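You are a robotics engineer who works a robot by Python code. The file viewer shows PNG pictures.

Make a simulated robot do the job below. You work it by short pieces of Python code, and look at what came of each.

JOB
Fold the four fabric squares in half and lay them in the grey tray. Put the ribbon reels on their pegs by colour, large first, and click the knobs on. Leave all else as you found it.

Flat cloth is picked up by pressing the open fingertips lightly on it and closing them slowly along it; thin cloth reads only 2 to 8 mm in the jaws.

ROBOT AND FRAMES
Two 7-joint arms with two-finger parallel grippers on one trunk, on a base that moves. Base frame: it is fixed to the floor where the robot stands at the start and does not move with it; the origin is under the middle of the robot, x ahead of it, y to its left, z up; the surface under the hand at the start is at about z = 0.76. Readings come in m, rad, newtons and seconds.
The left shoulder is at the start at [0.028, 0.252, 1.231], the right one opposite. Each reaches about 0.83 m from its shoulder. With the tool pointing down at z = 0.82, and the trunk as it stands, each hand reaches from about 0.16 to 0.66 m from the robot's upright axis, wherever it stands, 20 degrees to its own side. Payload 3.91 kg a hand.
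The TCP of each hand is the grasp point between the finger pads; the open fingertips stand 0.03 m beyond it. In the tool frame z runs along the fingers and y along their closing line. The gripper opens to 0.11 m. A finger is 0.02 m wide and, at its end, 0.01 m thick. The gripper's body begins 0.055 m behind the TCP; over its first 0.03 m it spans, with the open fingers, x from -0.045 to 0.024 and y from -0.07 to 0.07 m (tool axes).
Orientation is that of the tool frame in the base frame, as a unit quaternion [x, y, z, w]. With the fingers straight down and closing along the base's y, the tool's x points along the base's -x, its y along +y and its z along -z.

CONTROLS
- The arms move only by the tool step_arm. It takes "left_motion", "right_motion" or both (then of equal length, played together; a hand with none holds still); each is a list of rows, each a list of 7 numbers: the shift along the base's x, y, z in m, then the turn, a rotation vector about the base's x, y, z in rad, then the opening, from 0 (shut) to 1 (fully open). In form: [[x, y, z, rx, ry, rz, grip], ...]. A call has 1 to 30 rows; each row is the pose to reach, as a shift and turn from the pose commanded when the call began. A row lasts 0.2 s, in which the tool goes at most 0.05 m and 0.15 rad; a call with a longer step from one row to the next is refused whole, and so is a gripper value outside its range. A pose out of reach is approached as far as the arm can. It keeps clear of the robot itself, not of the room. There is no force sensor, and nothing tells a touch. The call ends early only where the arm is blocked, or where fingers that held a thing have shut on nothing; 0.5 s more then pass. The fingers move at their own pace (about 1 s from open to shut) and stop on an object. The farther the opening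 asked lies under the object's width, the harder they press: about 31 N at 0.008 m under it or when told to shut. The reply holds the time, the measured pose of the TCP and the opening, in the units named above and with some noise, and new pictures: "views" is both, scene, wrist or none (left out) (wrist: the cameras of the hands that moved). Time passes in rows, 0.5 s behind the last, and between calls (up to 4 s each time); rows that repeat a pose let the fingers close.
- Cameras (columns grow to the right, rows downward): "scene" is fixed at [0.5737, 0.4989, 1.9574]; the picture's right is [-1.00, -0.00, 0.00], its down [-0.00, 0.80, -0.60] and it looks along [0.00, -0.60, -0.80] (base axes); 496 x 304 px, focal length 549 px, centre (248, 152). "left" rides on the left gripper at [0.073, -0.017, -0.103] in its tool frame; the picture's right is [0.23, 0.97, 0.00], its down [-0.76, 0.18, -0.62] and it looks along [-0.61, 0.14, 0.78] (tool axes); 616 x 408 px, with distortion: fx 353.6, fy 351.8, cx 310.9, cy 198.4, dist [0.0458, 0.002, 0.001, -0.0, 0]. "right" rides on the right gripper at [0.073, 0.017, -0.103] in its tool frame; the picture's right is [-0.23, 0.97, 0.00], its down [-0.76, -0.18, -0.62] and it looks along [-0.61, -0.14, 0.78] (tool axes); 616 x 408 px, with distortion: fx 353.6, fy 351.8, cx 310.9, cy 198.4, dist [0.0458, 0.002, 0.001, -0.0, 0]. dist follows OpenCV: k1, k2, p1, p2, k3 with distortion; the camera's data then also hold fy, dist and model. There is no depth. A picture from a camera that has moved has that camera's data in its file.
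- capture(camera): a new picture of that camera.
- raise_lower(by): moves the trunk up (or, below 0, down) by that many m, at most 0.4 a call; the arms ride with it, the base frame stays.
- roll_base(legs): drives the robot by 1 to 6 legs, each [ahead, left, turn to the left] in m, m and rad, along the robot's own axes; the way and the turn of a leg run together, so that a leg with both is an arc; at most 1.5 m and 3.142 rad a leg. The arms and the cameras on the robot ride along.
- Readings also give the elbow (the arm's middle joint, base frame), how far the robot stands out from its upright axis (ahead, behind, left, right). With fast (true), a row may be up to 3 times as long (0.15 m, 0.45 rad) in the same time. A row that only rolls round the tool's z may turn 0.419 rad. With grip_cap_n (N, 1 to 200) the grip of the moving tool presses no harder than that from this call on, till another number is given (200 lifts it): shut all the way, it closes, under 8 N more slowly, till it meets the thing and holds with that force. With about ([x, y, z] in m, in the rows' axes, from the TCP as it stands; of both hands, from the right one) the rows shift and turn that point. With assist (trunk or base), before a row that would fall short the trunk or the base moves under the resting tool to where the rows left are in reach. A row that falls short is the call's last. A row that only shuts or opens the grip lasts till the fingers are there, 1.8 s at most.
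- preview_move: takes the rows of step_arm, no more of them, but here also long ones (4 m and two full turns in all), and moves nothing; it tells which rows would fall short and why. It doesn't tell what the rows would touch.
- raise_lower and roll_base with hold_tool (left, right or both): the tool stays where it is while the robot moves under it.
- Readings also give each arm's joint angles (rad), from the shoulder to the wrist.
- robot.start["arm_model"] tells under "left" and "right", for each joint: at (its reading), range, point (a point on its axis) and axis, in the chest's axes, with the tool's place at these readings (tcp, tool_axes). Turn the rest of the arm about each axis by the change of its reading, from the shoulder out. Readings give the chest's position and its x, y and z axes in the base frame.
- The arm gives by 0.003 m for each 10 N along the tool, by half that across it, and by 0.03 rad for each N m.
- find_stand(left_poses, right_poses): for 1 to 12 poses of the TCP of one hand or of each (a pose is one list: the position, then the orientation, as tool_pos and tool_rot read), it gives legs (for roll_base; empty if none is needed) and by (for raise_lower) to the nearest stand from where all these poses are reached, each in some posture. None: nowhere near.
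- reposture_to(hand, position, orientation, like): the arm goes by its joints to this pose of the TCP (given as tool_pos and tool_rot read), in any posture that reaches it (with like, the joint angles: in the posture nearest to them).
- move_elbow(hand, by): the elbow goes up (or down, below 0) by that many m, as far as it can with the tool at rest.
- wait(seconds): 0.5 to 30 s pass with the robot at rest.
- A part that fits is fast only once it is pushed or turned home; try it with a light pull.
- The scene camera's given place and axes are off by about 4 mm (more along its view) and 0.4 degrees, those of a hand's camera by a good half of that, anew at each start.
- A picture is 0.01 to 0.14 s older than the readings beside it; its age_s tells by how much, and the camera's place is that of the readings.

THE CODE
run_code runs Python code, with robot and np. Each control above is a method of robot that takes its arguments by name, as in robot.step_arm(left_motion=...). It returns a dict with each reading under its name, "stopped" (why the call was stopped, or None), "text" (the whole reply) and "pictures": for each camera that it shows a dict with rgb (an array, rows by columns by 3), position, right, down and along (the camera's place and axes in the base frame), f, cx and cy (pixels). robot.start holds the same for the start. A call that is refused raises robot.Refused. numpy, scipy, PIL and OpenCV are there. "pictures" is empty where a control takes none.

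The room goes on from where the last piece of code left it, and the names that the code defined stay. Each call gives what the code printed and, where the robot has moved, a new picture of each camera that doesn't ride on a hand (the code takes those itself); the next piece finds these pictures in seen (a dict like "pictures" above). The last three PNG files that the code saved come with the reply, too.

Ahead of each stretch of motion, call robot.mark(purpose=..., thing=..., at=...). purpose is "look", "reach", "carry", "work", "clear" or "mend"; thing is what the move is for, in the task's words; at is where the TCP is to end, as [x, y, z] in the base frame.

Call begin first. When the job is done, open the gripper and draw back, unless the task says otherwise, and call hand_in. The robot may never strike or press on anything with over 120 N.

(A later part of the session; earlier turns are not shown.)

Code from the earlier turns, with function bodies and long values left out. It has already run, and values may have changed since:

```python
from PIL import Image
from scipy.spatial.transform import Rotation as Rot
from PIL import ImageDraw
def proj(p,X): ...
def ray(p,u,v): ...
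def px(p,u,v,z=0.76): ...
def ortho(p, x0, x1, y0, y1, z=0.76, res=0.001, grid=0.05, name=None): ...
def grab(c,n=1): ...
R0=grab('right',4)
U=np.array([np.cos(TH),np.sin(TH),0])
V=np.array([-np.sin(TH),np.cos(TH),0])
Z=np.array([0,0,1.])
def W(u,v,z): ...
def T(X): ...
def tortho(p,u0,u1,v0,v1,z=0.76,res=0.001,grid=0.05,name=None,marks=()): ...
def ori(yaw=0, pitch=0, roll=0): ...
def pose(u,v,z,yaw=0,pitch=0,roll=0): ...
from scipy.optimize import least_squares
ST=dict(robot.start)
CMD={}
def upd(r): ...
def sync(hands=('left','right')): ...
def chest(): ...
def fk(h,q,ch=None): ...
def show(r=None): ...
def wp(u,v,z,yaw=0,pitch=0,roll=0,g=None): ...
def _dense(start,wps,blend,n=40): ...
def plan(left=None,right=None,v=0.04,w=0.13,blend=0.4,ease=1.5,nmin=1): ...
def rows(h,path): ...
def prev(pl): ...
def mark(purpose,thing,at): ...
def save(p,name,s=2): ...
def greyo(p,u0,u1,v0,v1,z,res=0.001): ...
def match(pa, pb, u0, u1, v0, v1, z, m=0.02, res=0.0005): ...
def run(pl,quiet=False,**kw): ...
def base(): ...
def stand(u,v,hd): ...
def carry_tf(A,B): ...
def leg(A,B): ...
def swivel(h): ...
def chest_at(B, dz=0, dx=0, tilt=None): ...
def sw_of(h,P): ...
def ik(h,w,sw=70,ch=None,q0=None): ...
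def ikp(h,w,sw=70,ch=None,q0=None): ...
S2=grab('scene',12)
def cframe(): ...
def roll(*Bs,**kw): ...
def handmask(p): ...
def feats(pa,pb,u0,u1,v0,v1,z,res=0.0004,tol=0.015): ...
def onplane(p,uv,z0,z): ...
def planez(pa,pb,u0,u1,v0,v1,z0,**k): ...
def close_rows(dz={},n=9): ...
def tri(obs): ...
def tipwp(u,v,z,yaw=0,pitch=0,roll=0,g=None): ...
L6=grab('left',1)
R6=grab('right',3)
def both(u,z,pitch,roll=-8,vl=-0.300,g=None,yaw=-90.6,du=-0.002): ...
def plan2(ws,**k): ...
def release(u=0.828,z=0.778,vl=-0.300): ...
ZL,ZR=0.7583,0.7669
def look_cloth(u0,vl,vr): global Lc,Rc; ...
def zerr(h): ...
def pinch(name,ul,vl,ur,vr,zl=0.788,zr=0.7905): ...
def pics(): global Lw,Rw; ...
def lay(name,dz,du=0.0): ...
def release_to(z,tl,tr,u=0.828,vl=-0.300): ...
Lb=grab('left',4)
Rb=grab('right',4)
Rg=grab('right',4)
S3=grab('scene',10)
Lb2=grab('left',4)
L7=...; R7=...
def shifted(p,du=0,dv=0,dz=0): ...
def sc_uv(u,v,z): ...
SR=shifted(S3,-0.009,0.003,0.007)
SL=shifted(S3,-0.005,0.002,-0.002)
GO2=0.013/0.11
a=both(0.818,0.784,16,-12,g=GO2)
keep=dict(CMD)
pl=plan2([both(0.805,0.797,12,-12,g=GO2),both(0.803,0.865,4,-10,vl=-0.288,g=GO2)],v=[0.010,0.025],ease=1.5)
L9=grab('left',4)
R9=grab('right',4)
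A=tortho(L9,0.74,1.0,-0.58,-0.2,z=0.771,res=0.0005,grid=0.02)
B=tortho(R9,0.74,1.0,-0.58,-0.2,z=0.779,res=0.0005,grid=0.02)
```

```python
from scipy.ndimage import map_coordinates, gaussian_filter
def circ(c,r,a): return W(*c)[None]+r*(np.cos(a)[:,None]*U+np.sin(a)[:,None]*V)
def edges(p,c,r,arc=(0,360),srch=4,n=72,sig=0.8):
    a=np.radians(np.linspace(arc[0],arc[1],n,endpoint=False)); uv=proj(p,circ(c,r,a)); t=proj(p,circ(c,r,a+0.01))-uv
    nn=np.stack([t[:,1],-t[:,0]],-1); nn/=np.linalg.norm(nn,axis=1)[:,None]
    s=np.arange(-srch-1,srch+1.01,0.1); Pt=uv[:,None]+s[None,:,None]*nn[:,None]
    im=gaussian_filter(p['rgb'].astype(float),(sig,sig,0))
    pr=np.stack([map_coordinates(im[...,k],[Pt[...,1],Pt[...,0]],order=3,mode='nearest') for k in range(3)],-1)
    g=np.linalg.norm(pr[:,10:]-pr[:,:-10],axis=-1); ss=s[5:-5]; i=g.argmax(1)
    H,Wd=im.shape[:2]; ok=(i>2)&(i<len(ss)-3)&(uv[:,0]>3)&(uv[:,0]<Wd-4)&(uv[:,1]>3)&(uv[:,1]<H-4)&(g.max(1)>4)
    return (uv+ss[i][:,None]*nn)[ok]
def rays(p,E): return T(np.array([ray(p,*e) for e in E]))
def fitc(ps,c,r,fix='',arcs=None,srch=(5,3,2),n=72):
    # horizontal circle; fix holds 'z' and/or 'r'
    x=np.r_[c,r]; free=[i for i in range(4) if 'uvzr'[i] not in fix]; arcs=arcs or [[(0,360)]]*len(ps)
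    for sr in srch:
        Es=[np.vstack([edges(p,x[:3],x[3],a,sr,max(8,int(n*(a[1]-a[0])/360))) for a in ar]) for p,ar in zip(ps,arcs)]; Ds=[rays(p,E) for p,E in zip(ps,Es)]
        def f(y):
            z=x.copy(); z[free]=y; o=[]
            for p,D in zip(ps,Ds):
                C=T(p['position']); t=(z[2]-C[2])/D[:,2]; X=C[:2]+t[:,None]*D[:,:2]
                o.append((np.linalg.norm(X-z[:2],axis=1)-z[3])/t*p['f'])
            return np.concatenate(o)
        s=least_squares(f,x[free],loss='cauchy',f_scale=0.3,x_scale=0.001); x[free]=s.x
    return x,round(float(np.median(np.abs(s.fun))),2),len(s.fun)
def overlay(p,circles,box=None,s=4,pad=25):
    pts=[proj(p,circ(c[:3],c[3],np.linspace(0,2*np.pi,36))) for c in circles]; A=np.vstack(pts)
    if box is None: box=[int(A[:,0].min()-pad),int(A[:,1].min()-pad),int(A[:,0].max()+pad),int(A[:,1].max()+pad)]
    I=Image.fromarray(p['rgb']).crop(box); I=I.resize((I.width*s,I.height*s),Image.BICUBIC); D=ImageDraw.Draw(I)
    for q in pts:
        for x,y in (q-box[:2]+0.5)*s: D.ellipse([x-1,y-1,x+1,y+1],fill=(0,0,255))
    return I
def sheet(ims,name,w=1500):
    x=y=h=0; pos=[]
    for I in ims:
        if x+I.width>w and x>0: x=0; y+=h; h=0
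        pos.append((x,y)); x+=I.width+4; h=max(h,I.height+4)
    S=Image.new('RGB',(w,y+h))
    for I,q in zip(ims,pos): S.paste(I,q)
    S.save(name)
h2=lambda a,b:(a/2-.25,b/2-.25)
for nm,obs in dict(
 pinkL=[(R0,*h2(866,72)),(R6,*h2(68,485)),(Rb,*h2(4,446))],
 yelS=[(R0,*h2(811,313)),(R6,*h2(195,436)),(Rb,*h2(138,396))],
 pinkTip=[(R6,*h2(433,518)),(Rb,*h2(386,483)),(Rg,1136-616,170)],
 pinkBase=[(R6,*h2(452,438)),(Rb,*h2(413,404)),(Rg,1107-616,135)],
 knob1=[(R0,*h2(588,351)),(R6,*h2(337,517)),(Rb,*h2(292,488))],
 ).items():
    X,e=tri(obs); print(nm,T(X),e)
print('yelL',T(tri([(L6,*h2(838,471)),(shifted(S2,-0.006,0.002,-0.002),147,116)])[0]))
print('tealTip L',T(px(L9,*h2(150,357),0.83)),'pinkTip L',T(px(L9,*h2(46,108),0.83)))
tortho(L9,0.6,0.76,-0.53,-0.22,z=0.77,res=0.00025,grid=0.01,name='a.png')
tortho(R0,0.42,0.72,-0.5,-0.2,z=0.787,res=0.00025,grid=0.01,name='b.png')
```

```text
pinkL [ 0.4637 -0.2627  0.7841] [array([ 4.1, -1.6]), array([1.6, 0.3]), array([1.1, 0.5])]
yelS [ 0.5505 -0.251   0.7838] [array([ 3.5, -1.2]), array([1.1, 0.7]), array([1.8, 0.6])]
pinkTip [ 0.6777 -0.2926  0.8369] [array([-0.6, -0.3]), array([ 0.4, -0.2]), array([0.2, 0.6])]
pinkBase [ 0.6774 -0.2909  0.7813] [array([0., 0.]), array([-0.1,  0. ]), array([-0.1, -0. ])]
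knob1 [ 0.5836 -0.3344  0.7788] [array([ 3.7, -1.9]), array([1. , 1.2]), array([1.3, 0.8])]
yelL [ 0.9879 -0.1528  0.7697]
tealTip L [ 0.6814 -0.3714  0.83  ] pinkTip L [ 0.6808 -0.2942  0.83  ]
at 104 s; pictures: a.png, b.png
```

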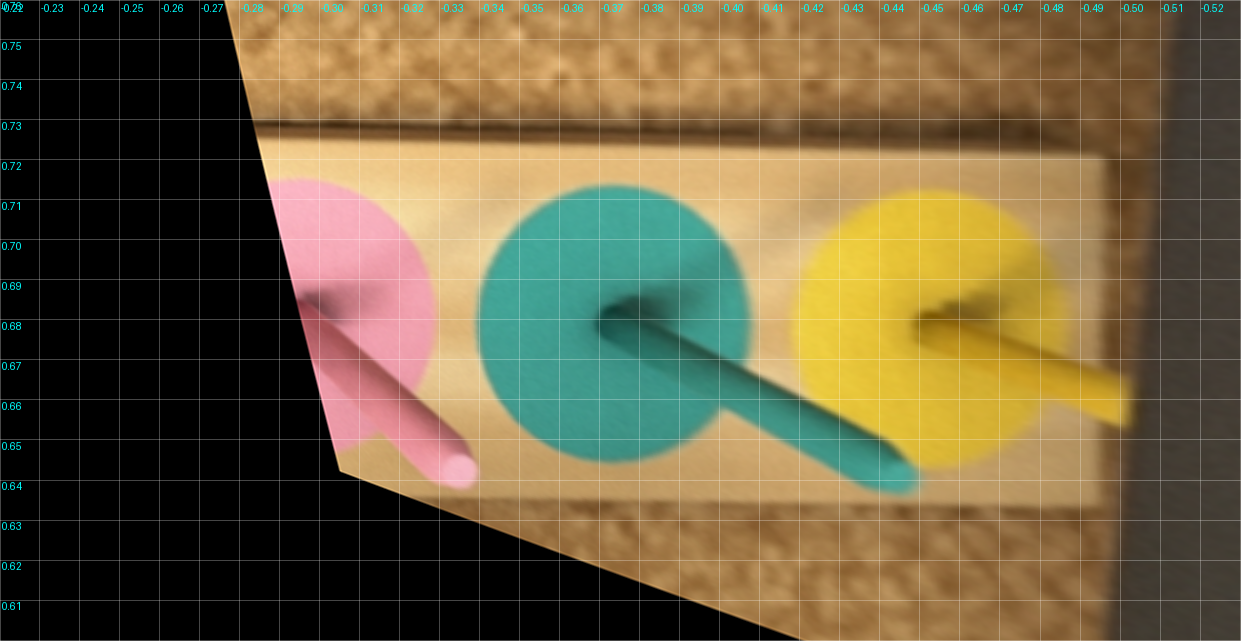

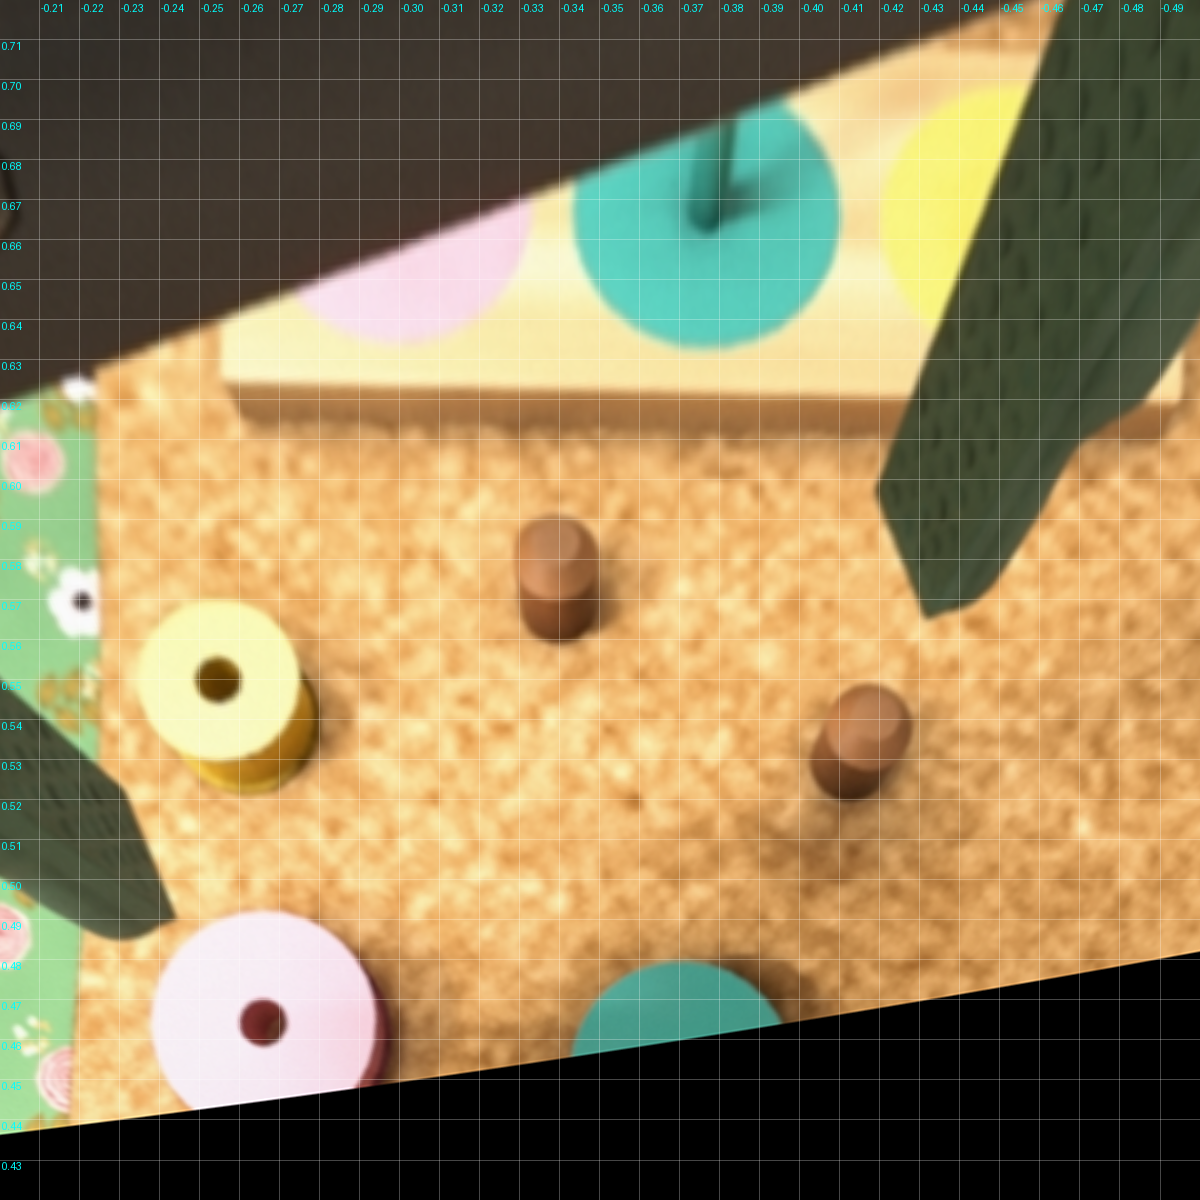

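```python
TL,TR=0.757,0.7655   # table top as the left / right camera tell it
for p in(L6,Lb,Lb2):
    c=T(px(p,*proj(p,W(0.98,-0.142,0.778)),0.778)); print(fitc([p],[0.98,-0.142,0.778],0.028,'r',srch=(8,4,2)))
def grasp(u,v,zc,yaw,tilt,back=0,g=None,depth=0.011):
    # tool axis passes through (u,v,zc); fingertips stand 'depth' beyond it; tilt about the closing line, away from the camera side
    R=Rot.from_rotvec(Z*np.radians(yaw))*ori(0,tilt,0); a=R.apply([0,0,1])
    return [W(u,v,zc)+a*(depth-0.03-back),R,g]
hv=grasp(0.98,-0.142,0.775,0,15,back=0.06,g=0.08/0.11)
print(T(hv[0]))
ikp('left',hv,75); ikp('left',grasp(0.98,-0.142,0.775,0,15),75)
pl=plan(left=[wp(0.87,-0.17,0.90,-35,10,-3,g=0.45),hv,hv],
        right=[tipwp(0.82,-0.44,0.86,-90.6,4,-5),tipwp(0.826,-0.39,0.815,-90.6,3,0),tipwp(0.813,-0.388,0.779,-90.6,0,0)],v=[0.04,0.035,0.009],blend=[0.4,0.25,0])
ikp('right',pl['right'][-1],75)
prev(pl)
```

```text
(array([ 0.9846, -0.1499,  0.7738,  0.028 ]), 0.1, 72)
(array([ 0.9854, -0.1507,  0.7738,  0.028 ]), 0.07, 72)
(array([ 0.9851, -0.1498,  0.7742,  0.028 ]), 0.1, 72)
[ 0.9596 -0.142   0.8513]
left q [ 1.91  0.19 -1.33  0.93  1.06 -1.5   1.13] res 0.000 sw 75 d 0.599 elbow [0.751 0.122 1.029] wrist [ 0.91  -0.142  1.035]
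left q [ 1.85  0.12 -1.36  0.74  1.04 -1.37  1.04] res 0.000 sw 75 d 0.618 elbow [0.739 0.102 1.007] wrist [ 0.926 -0.142  0.977]
right q [ 1.85  0.28 -1.32  0.93  1.27 -1.56  1.8 ] res 0.000 sw 75 d 0.599 elbow [ 0.507 -0.427  1.011] wrist [ 0.813 -0.388  0.999]
preview 18 rows: every row is in reach
at 104 s; pictures: scene
```

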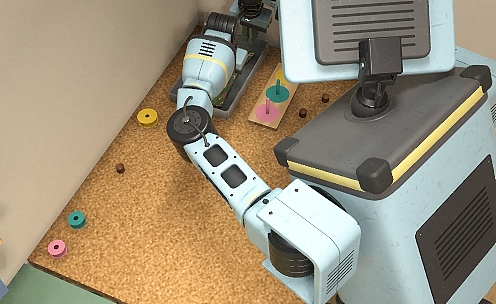

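```python
hv=grasp(0.984,-0.149,0.772,0,15,back=0.06,g=0.08/0.11)
pl=plan(left=[wp(0.87,-0.17,0.90,-35,10,-3,g=0.45),hv,hv],
        right=[tipwp(0.82,-0.44,0.86,-90.6,4,-5),tipwp(0.826,-0.39,0.815,-90.6,3,0),tipwp(0.813,-0.388,0.779,-90.6,0,0)],v=[0.04,0.035,0.009],blend=[0.4,0.25,0])
mark('work','folded fabric squares',pl['right'][-1][0])
run(pl)
La=grab('left',4); Ra=grab('right',3); save(La,'a.png'); save(Ra,'b.png')
```

```text
left tcp [ 0.9637 -0.1493  0.8482] err_mm [ 0.1 -0.3 -0.1] rerr [ 0.003 -0.001  0.005] w 0.0781 elbow [0.747 0.11  1.032] q [ 1.93  0.15 -1.36  0.86  1.08 -1.48  1.11]
right tcp [ 0.8128 -0.3889  0.8084] err_mm [-0.2 -0.9 -0.6] rerr [ 0.003 -0.002 -0.001] w 0.0131 elbow [ 0.506 -0.424  1.002] q [ 1.82  0.27 -1.24  0.93  1.2  -1.59  1.79]
base u,v [0.268 0.015] hd -23.0 chest [ 0.322 -0.004  1.096] tilt 30.7 out [0.74, 0.31, 0.34, 0.39] t 108.3 stopped None
at 108 s; pictures: scene, a.png, b.png
```

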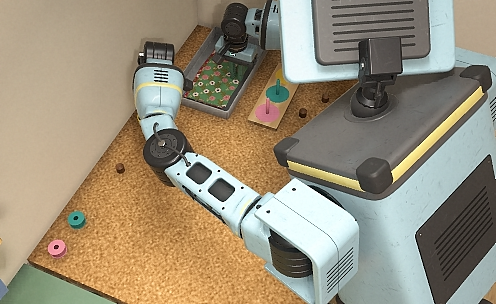

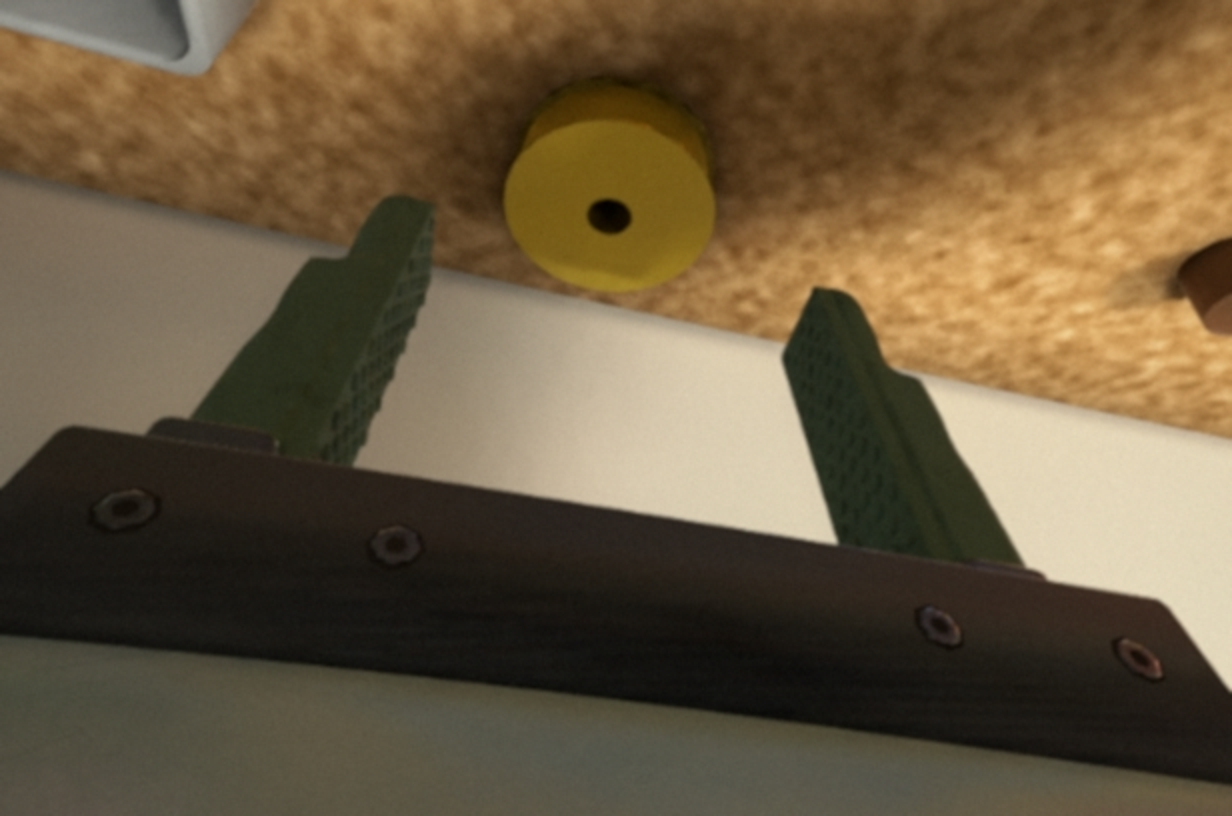

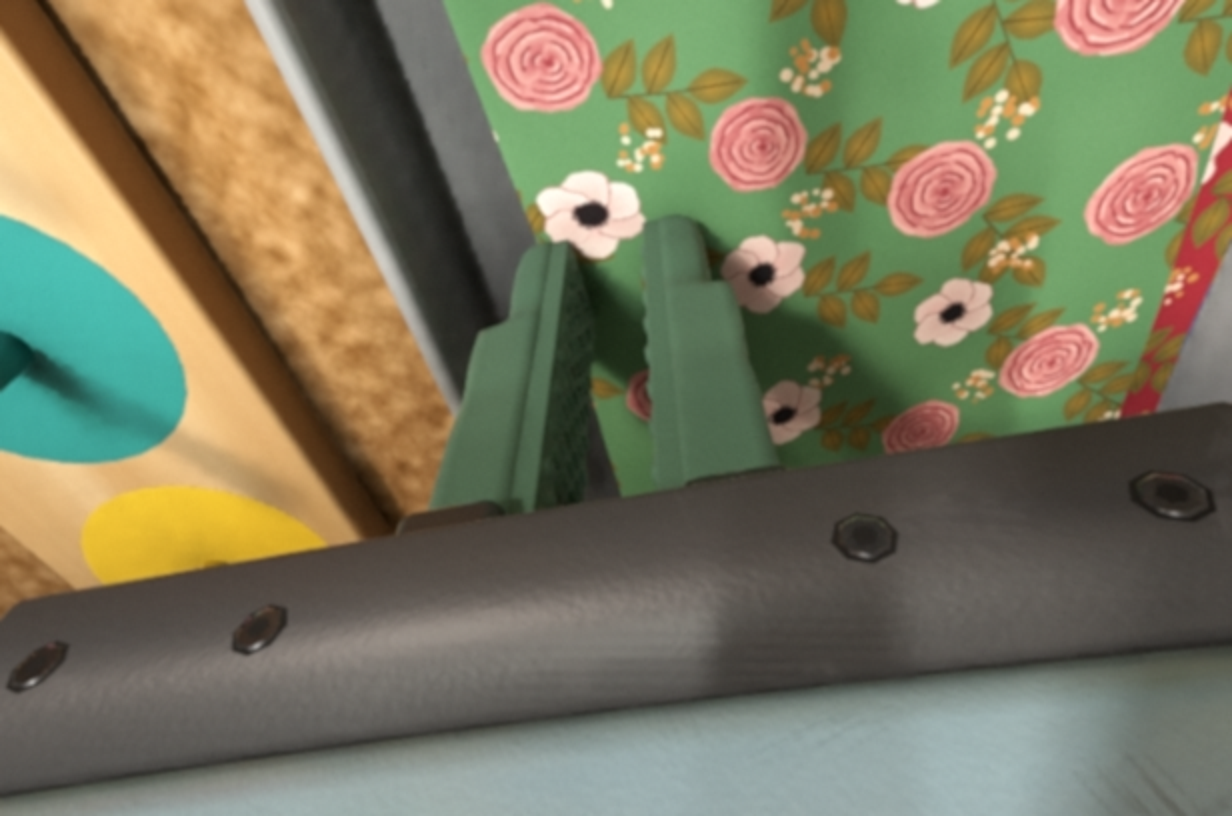

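```python
a=fitc([La],[0.984,-0.149,0.776],0.028,'r',srch=(8,4,2)); print(a)
b=fitc([La],a[0][:3],0.006,'z'); print(b)
print(fitc([La,Lb2],a[0][:3],0.028), fitc([La],a[0][:3],0.028,'z'))
c=fitc([La],[a[0][0],a[0][1],a[0][2]-0.02],0.028,'uvr',arcs=[[(120,240)]]); print(c)
sheet([overlay(La,[a[0],b[0],c[0]],s=6)],'a.png',1000)
for z in (0.756,0.758): print('wall',T(px(La,*h2(800,352),z)),T(px(La,*h2(300,240),z)))
```

```text
(array([ 0.9887, -0.1509,  0.7758,  0.028 ]), 0.16, 71)
(array([ 0.9889, -0.1508,  0.7758,  0.0058]), 0.08, 72)
(array([ 0.9908, -0.1506,  0.7731,  0.0285]), 0.22, 101) (array([ 0.9887, -0.1509,  0.7758,  0.028 ]), 0.16, 71)
(array([ 0.9887, -0.1509,  0.7559,  0.028 ]), 0.34, 17)
wall [ 1.0467 -0.0682  0.756 ] [ 1.0413 -0.2423  0.756 ]
wall [ 1.0446 -0.0693  0.758 ] [ 1.0393 -0.2415  0.758 ]
at 108 s; pictures: a.png
```

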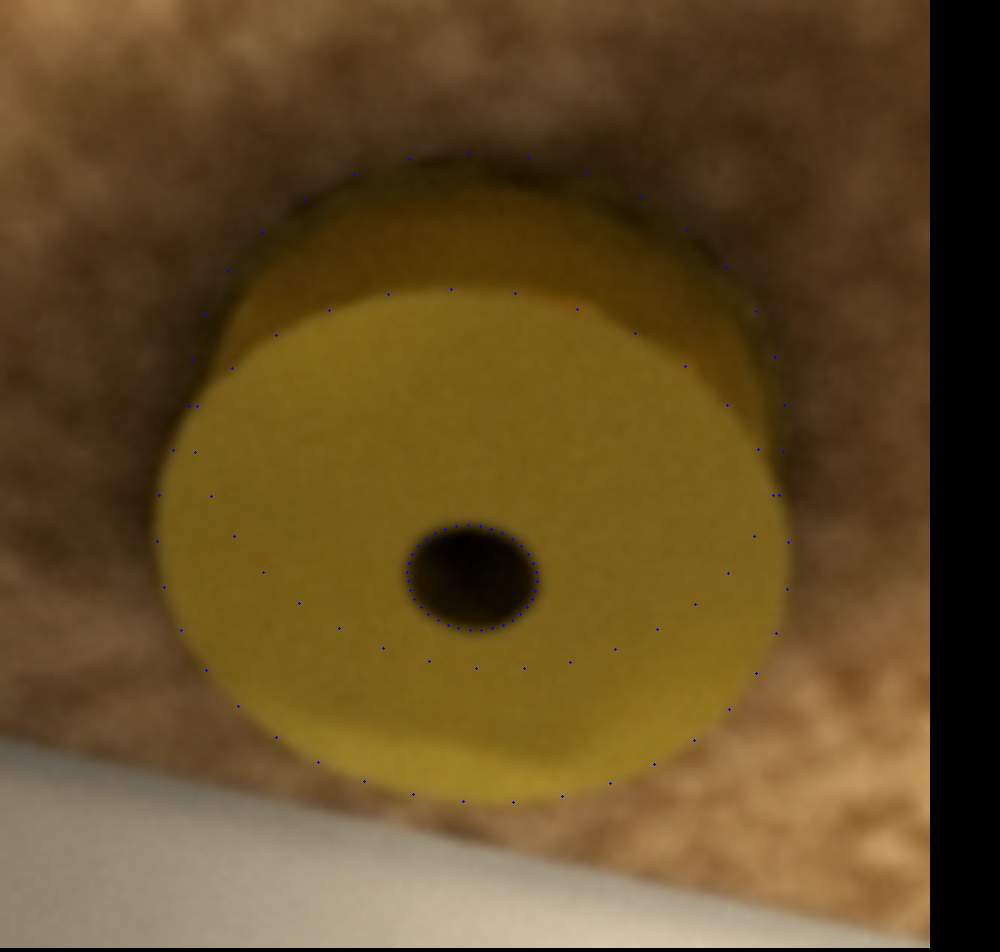

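```python
TIP={'left':0.032,'right':0.0267}
def grasp(h,u,v,zc,yaw,tilt,back=0,g=None,depth=0.011):
    R=Rot.from_rotvec(Z*np.radians(yaw))*ori(0,tilt,0); a=R.apply([0,0,1])
    return [W(u,v,zc)+a*(depth-TIP[h]-back),R,g]
def add_grip(pl,h,g):
    for k in pl: pl[k].append([pl[k][-1][0],pl[k][-1][1],g if k==h else pl[k][-1][2]])
    return pl
gp=grasp('left',0.9887,-0.1509,0.771,0,15)
pl=plan(left=[gp],right=[tipwp(0.805,-0.385,0.865,-90.6,2,0)],v=0.022)
add_grip(pl,'left',0.045/0.11)
if prev(pl):
    mark('reach','large yellow reel',gp[0]); run(pl)
    La2=grab('left',4); Ra=grab('right',4); save(La2,'a.png'); save(Ra,'b.png')
    S4=grab('scene',10); tortho(S4,0.75,1.0,-0.6,-0.2,z=0.775,res=0.0004,name='c.png',grid=0)
```

```text
preview 7 rows: every row is in reach
left tcp [ 0.9833 -0.1517  0.7918] err_mm [ 0.1 -0.8  0.5] rerr [ 0.003 -0.001  0.005] w 0.0452 elbow [0.728 0.074 1.013] q [ 1.87  0.03 -1.35  0.56  1.05 -1.33  0.97]
right tcp [ 0.8032 -0.3858  0.8947] err_mm [-0.7 -0.8 -0.3] rerr [ 0.005 -0.    -0.001] w 0.0131 elbow [ 0.498 -0.447  1.036] q [ 1.92  0.35 -1.2   1.1   1.26 -1.72  1.88]
base u,v [0.268 0.015] hd -23.0 chest [ 0.322 -0.004  1.096] tilt 30.7 out [0.76, 0.31, 0.31, 0.42] t 110.4 stopped None
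at 110 s; pictures: scene, a.png, b.png, c.png
```

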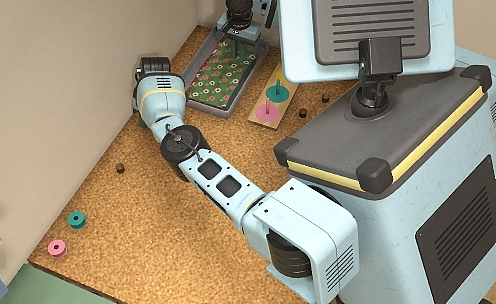

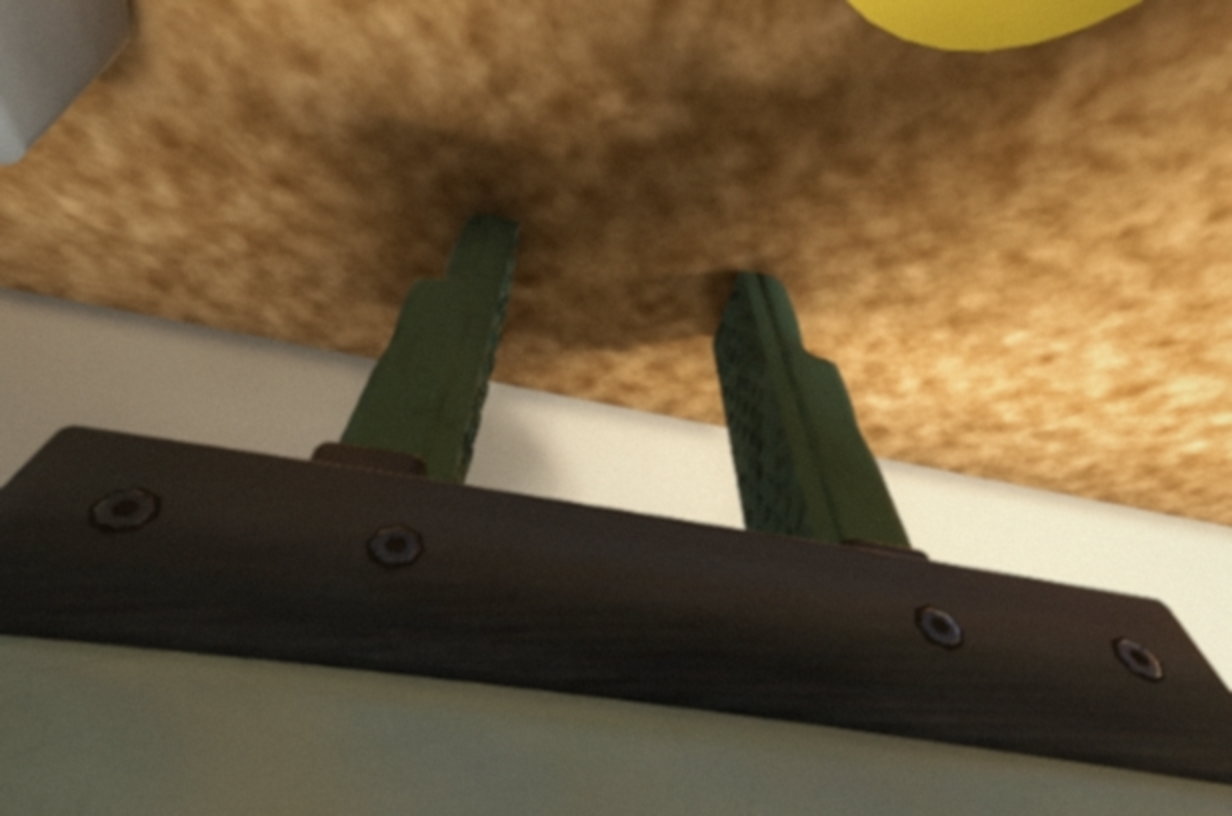

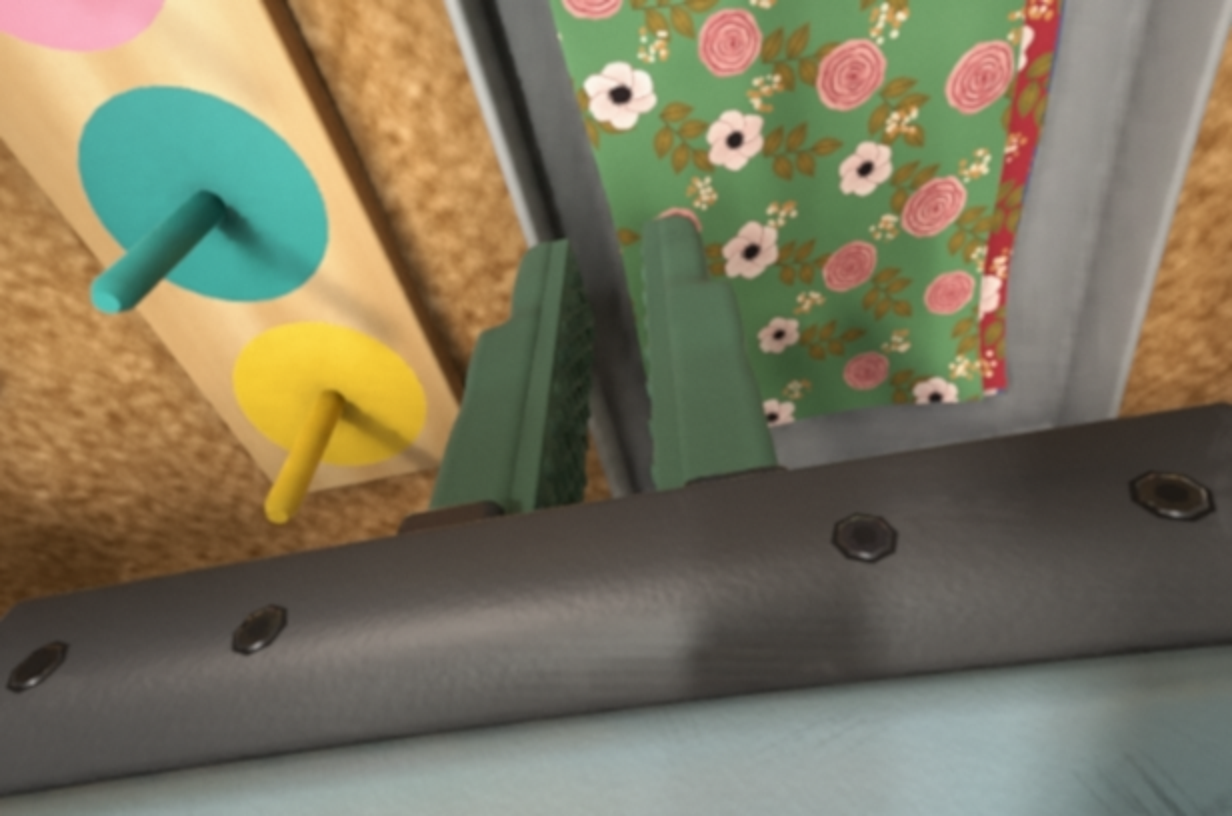

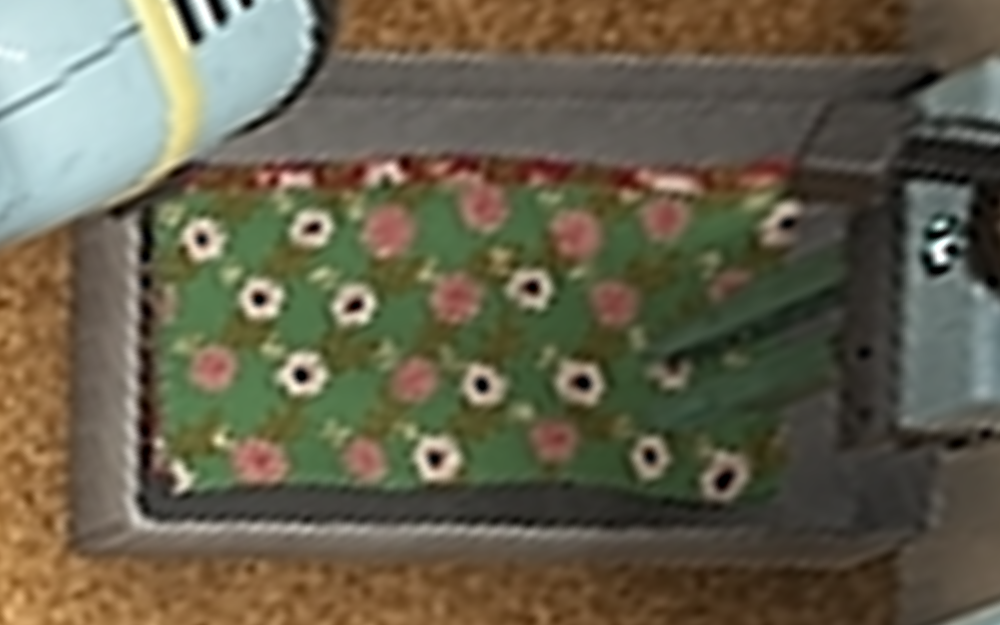

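```python
def totool(h,X): return Rot.from_quat(ST[h+'_tool_rot']).inv().apply(np.asarray(X)-ST[h+'_tool_pos'])
def toolray(h,p,u,v):
    R=Rot.from_quat(ST[h+'_tool_rot']); return totool(h,p['position']),R.inv().apply(ray(p,u,v))
for uv in[(738,275),(714,338),(745,530),(519,224),(490,380)]:
    o,d=toolray('left',La2,*h2(*uv)); y=0.0226*(1 if uv[0]>600 else -1)
    print(uv,'at z=.032',o+d*(0.032-o[2])/d[2],'at y',o+d*(y-o[1])/d[1])
print('reel top/bottom in tool',totool('left',W(0.9887,-0.1509,0.776)),totool('left',W(0.9887,-0.1509,0.756)))
sheet([overlay(La2,[[0.9887,-0.1509,0.776,0.028],[0.9887,-0.1509,0.756,0.028]],box=(180,0,616,290),s=3)],'a.png',1320)
c=T(px(La2,*h2(975,50),0.776)); print(c)
print(fitc([La2],[c[0]-0.026,c[1]+0.008,0.776],0.028,'zr',srch=(25,8,3)))
Image.fromarray(S4['rgb']).crop((100,40,260,200)).resize((960,960),Image.BICUBIC).save('b.png')
```

```text
(738, 275) at z=.032 [0.0076 0.0239 0.032 ] at y [0.0097 0.0226 0.0278]
(714, 338) at z=.032 [-0.0089  0.0238  0.032 ] at y [-0.0064  0.0226  0.0279]
(745, 530) at z=.032 [-0.0696  0.0523  0.032 ] at y [-0.008   0.0226 -0.0258]
(519, 224) at z=.032 [ 0.0086 -0.023   0.032 ] at y [ 0.0126 -0.0226  0.0239]
(490, 380) at z=.032 [-0.0324 -0.0243  0.032 ] at y [-0.0094 -0.0226  0.0029]
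reel top/bottom in tool [-0.0011  0.0007  0.0167] [0.0041 0.0006 0.036 ]
[ 0.9238 -0.1186  0.776 ]
(array([ 0.8978, -0.1103,  0.776 ,  0.028 ]), 0.69, 10)
at 110 s; pictures: a.png, b.png
```

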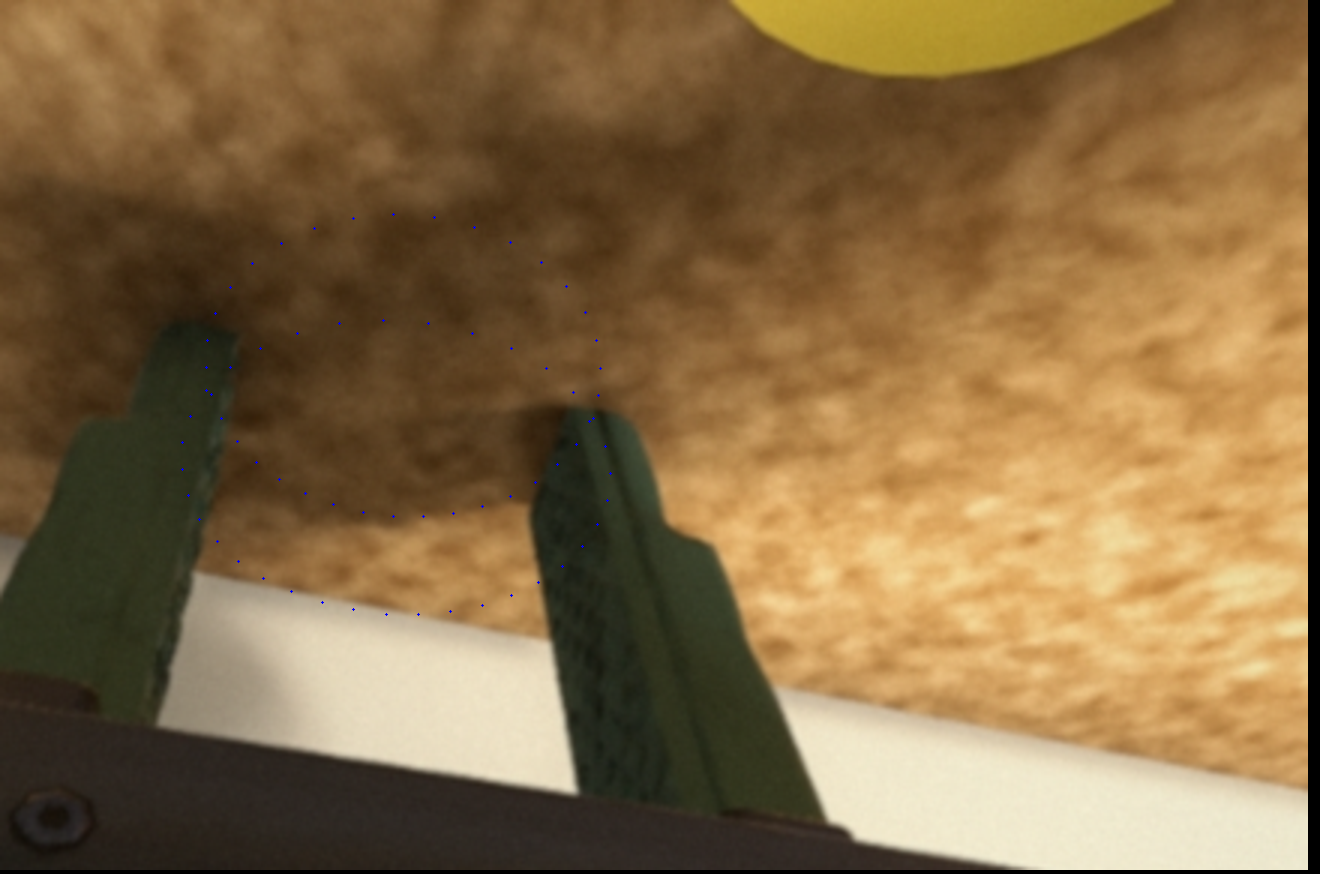

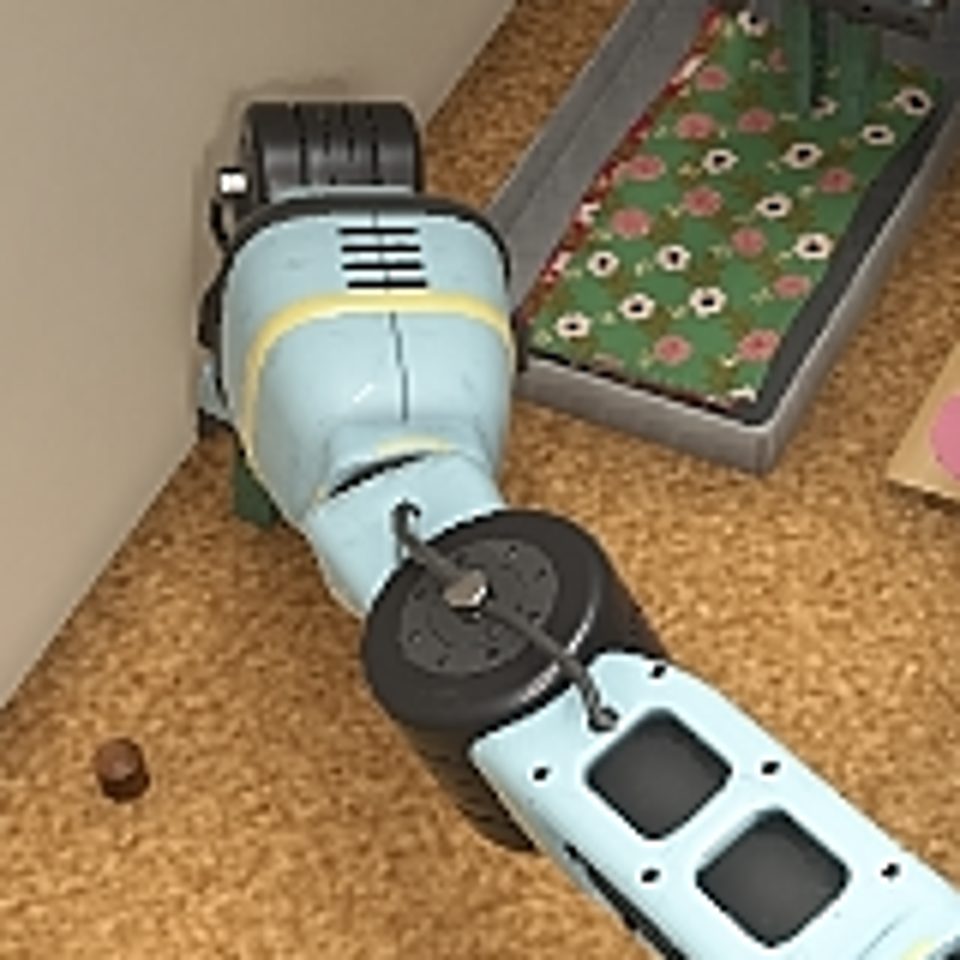

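```python
hv=grasp('left',0.897,-0.11,0.771,0,8,back=0.07,g=0.085/0.11)
pl=plan(left=[wp(0.965,-0.145,0.85,0,13,g=0.6),hv],v=0.03)
if prev(pl):
    mark('mend','large yellow reel',hv[0]); run(pl)
    La=grab('left',4); save(La,'a.png')
```

```text
preview 7 rows: every row is in reach
left tcp [ 0.8843 -0.1098  0.8612] err_mm [-0.   0.2  0.1] rerr [ 0.    -0.001  0.005] w 0.0833 elbow [0.761 0.182 1.017] q [ 1.86  0.36 -1.29  1.35  1.17 -1.67  1.34]
right tcp [ 0.8033 -0.3859  0.8947] err_mm [-0.6 -0.9 -0.3] rerr [ 0.005 -0.    -0.001] w 0.0131 elbow [ 0.498 -0.447  1.037] q [ 1.92  0.35 -1.2   1.1   1.26 -1.72  1.88]
base u,v [0.268 0.015] hd -23.0 chest [ 0.322 -0.004  1.097] tilt 30.7 out [0.71, 0.31, 0.42, 0.42] t 112.3 stopped None
at 112 s; pictures: scene, a.png
```

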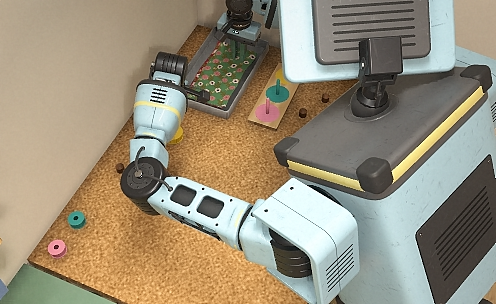

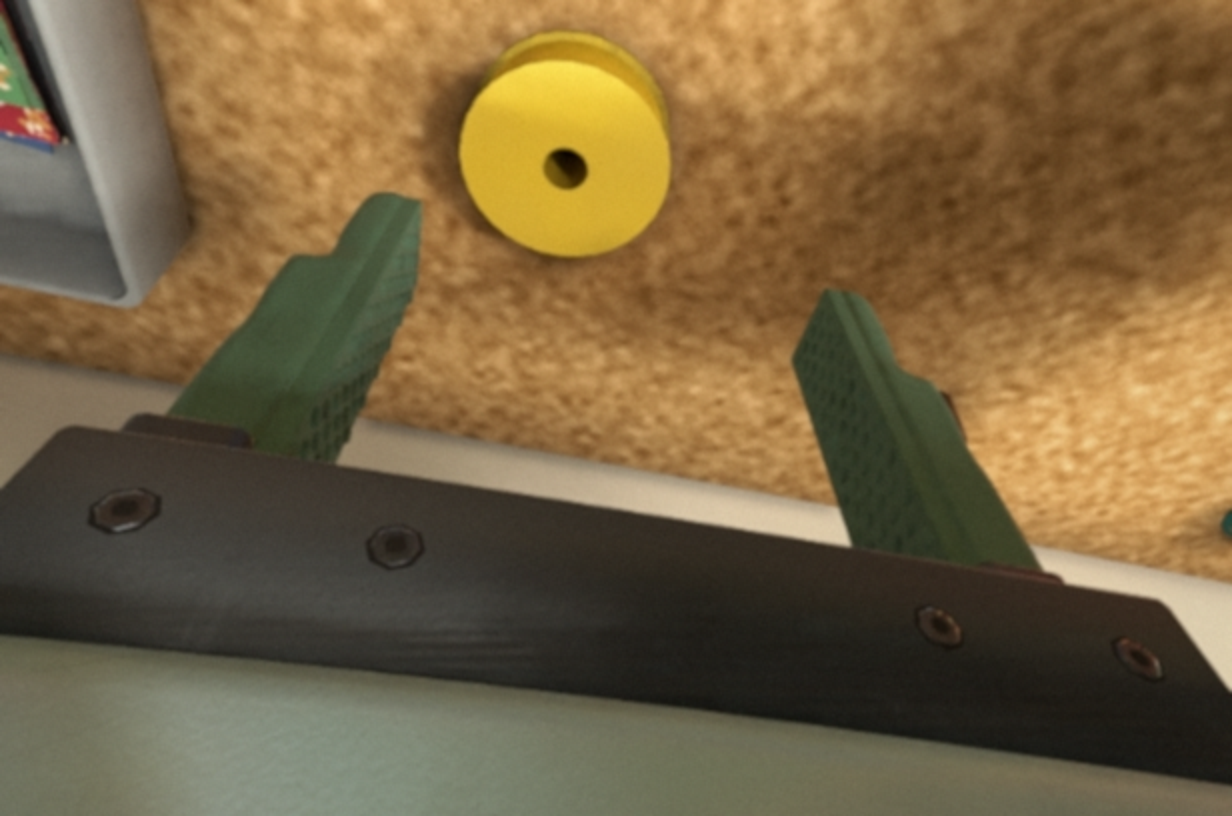

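```python
c=T(px(La,*h2(565,168),0.776))
a=fitc([La],c,0.028,'r',srch=(8,4,2)); print(a)
yl=a[0]
gp=grasp('left',yl[0],yl[1],yl[2]-0.008,0,8,depth=0.009)
pl=plan(left=[gp],v=0.02)
mark('mend','large yellow reel',gp[0]); run(pl)
La2=grab('left',4); a=fitc([La2],yl[:3],0.028,'r',arcs=[[(-50,50),(130,230)]]); print(a, totool('left',W(*a[0][:3])))
save(La2,'a.png')
```

```text
(array([ 0.8955, -0.1251,  0.7762,  0.028 ]), 0.1, 72)
left tcp [ 0.8929 -0.1255  0.791 ] err_mm [ 0.7 -0.4  0. ] rerr [0.    0.001 0.005] w 0.0833 elbow [0.751 0.16  0.989] q [ 1.78  0.29 -1.35  1.2   1.11 -1.53  1.29]
right tcp [ 0.8033 -0.3858  0.8948] err_mm [-0.6 -0.8 -0.2] rerr [ 0.005 -0.    -0.001] w 0.0131 elbow [ 0.498 -0.448  1.036] q [ 1.92  0.35 -1.2   1.1   1.26 -1.72  1.88]
base u,v [0.268 0.015] hd -23.0 chest [ 0.322 -0.004  1.096] tilt 30.8 out [0.71, 0.31, 0.39, 0.42] t 113.8 stopped None
(array([ 0.8959, -0.1257,  0.7756,  0.028 ]), 0.19, 40) [-0.0008 -0.0002  0.0157]
at 114 s; pictures: scene, a.png
```

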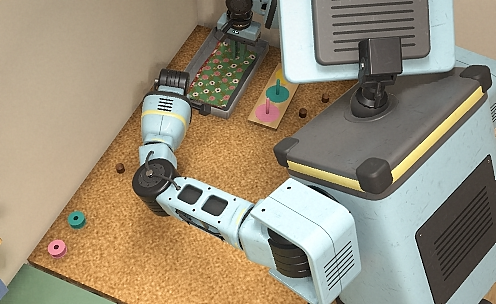

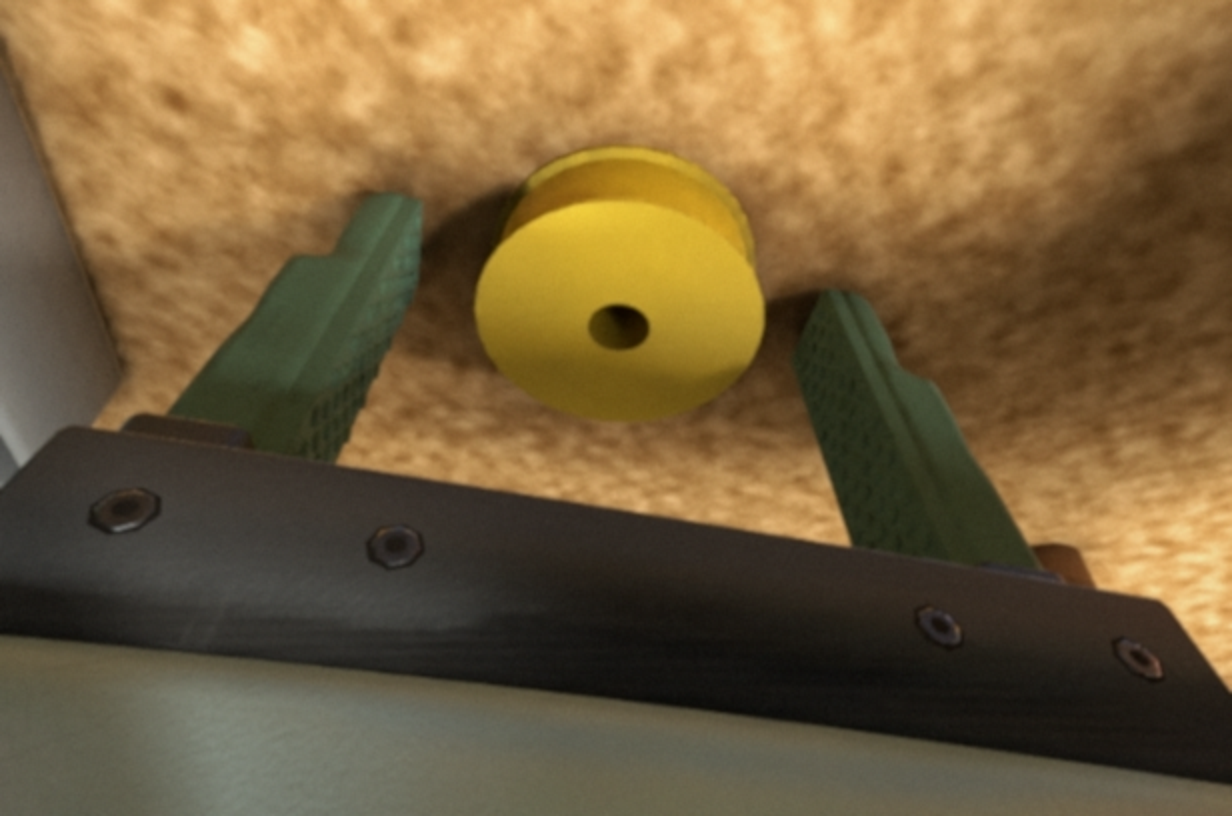

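```python
def shut(h,gs,cap):
    p,R,g=CMD[h]; return run({h:[[p,R,x] for x in gs]},grip_cap_n=cap)
shut('left',[0.066/0.11,0.0],7)
La2=grab('left',4); save(La2,'a.png')
a=fitc([La2],yl[:3],0.028,'r',arcs=[[(-50,50),(130,230)]]); print(a, totool('left',W(*a[0][:3])))
```

```text
left tcp [ 0.8929 -0.1255  0.7908] err_mm [ 0.7 -0.4 -0.2] rerr [0.    0.001 0.005] w 0.0554 elbow [0.751 0.16  0.989] q [ 1.78  0.29 -1.35  1.2   1.11 -1.53  1.29]
right tcp [ 0.8033 -0.3858  0.8947] err_mm [-0.6 -0.8 -0.3] rerr [ 0.005 -0.    -0.001] w 0.0131 elbow [ 0.498 -0.448  1.036] q [ 1.92  0.35 -1.2   1.1   1.26 -1.72  1.88]
base u,v [0.268 0.015] hd -23.0 chest [ 0.322 -0.004  1.096] tilt 30.8 out [0.71, 0.31, 0.39, 0.42] t 115.9 stopped None
(array([ 0.8959, -0.1253,  0.7756,  0.028 ]), 0.21, 37) [-0.0009  0.0003  0.0155]
at 116 s; pictures: scene, a.png
```

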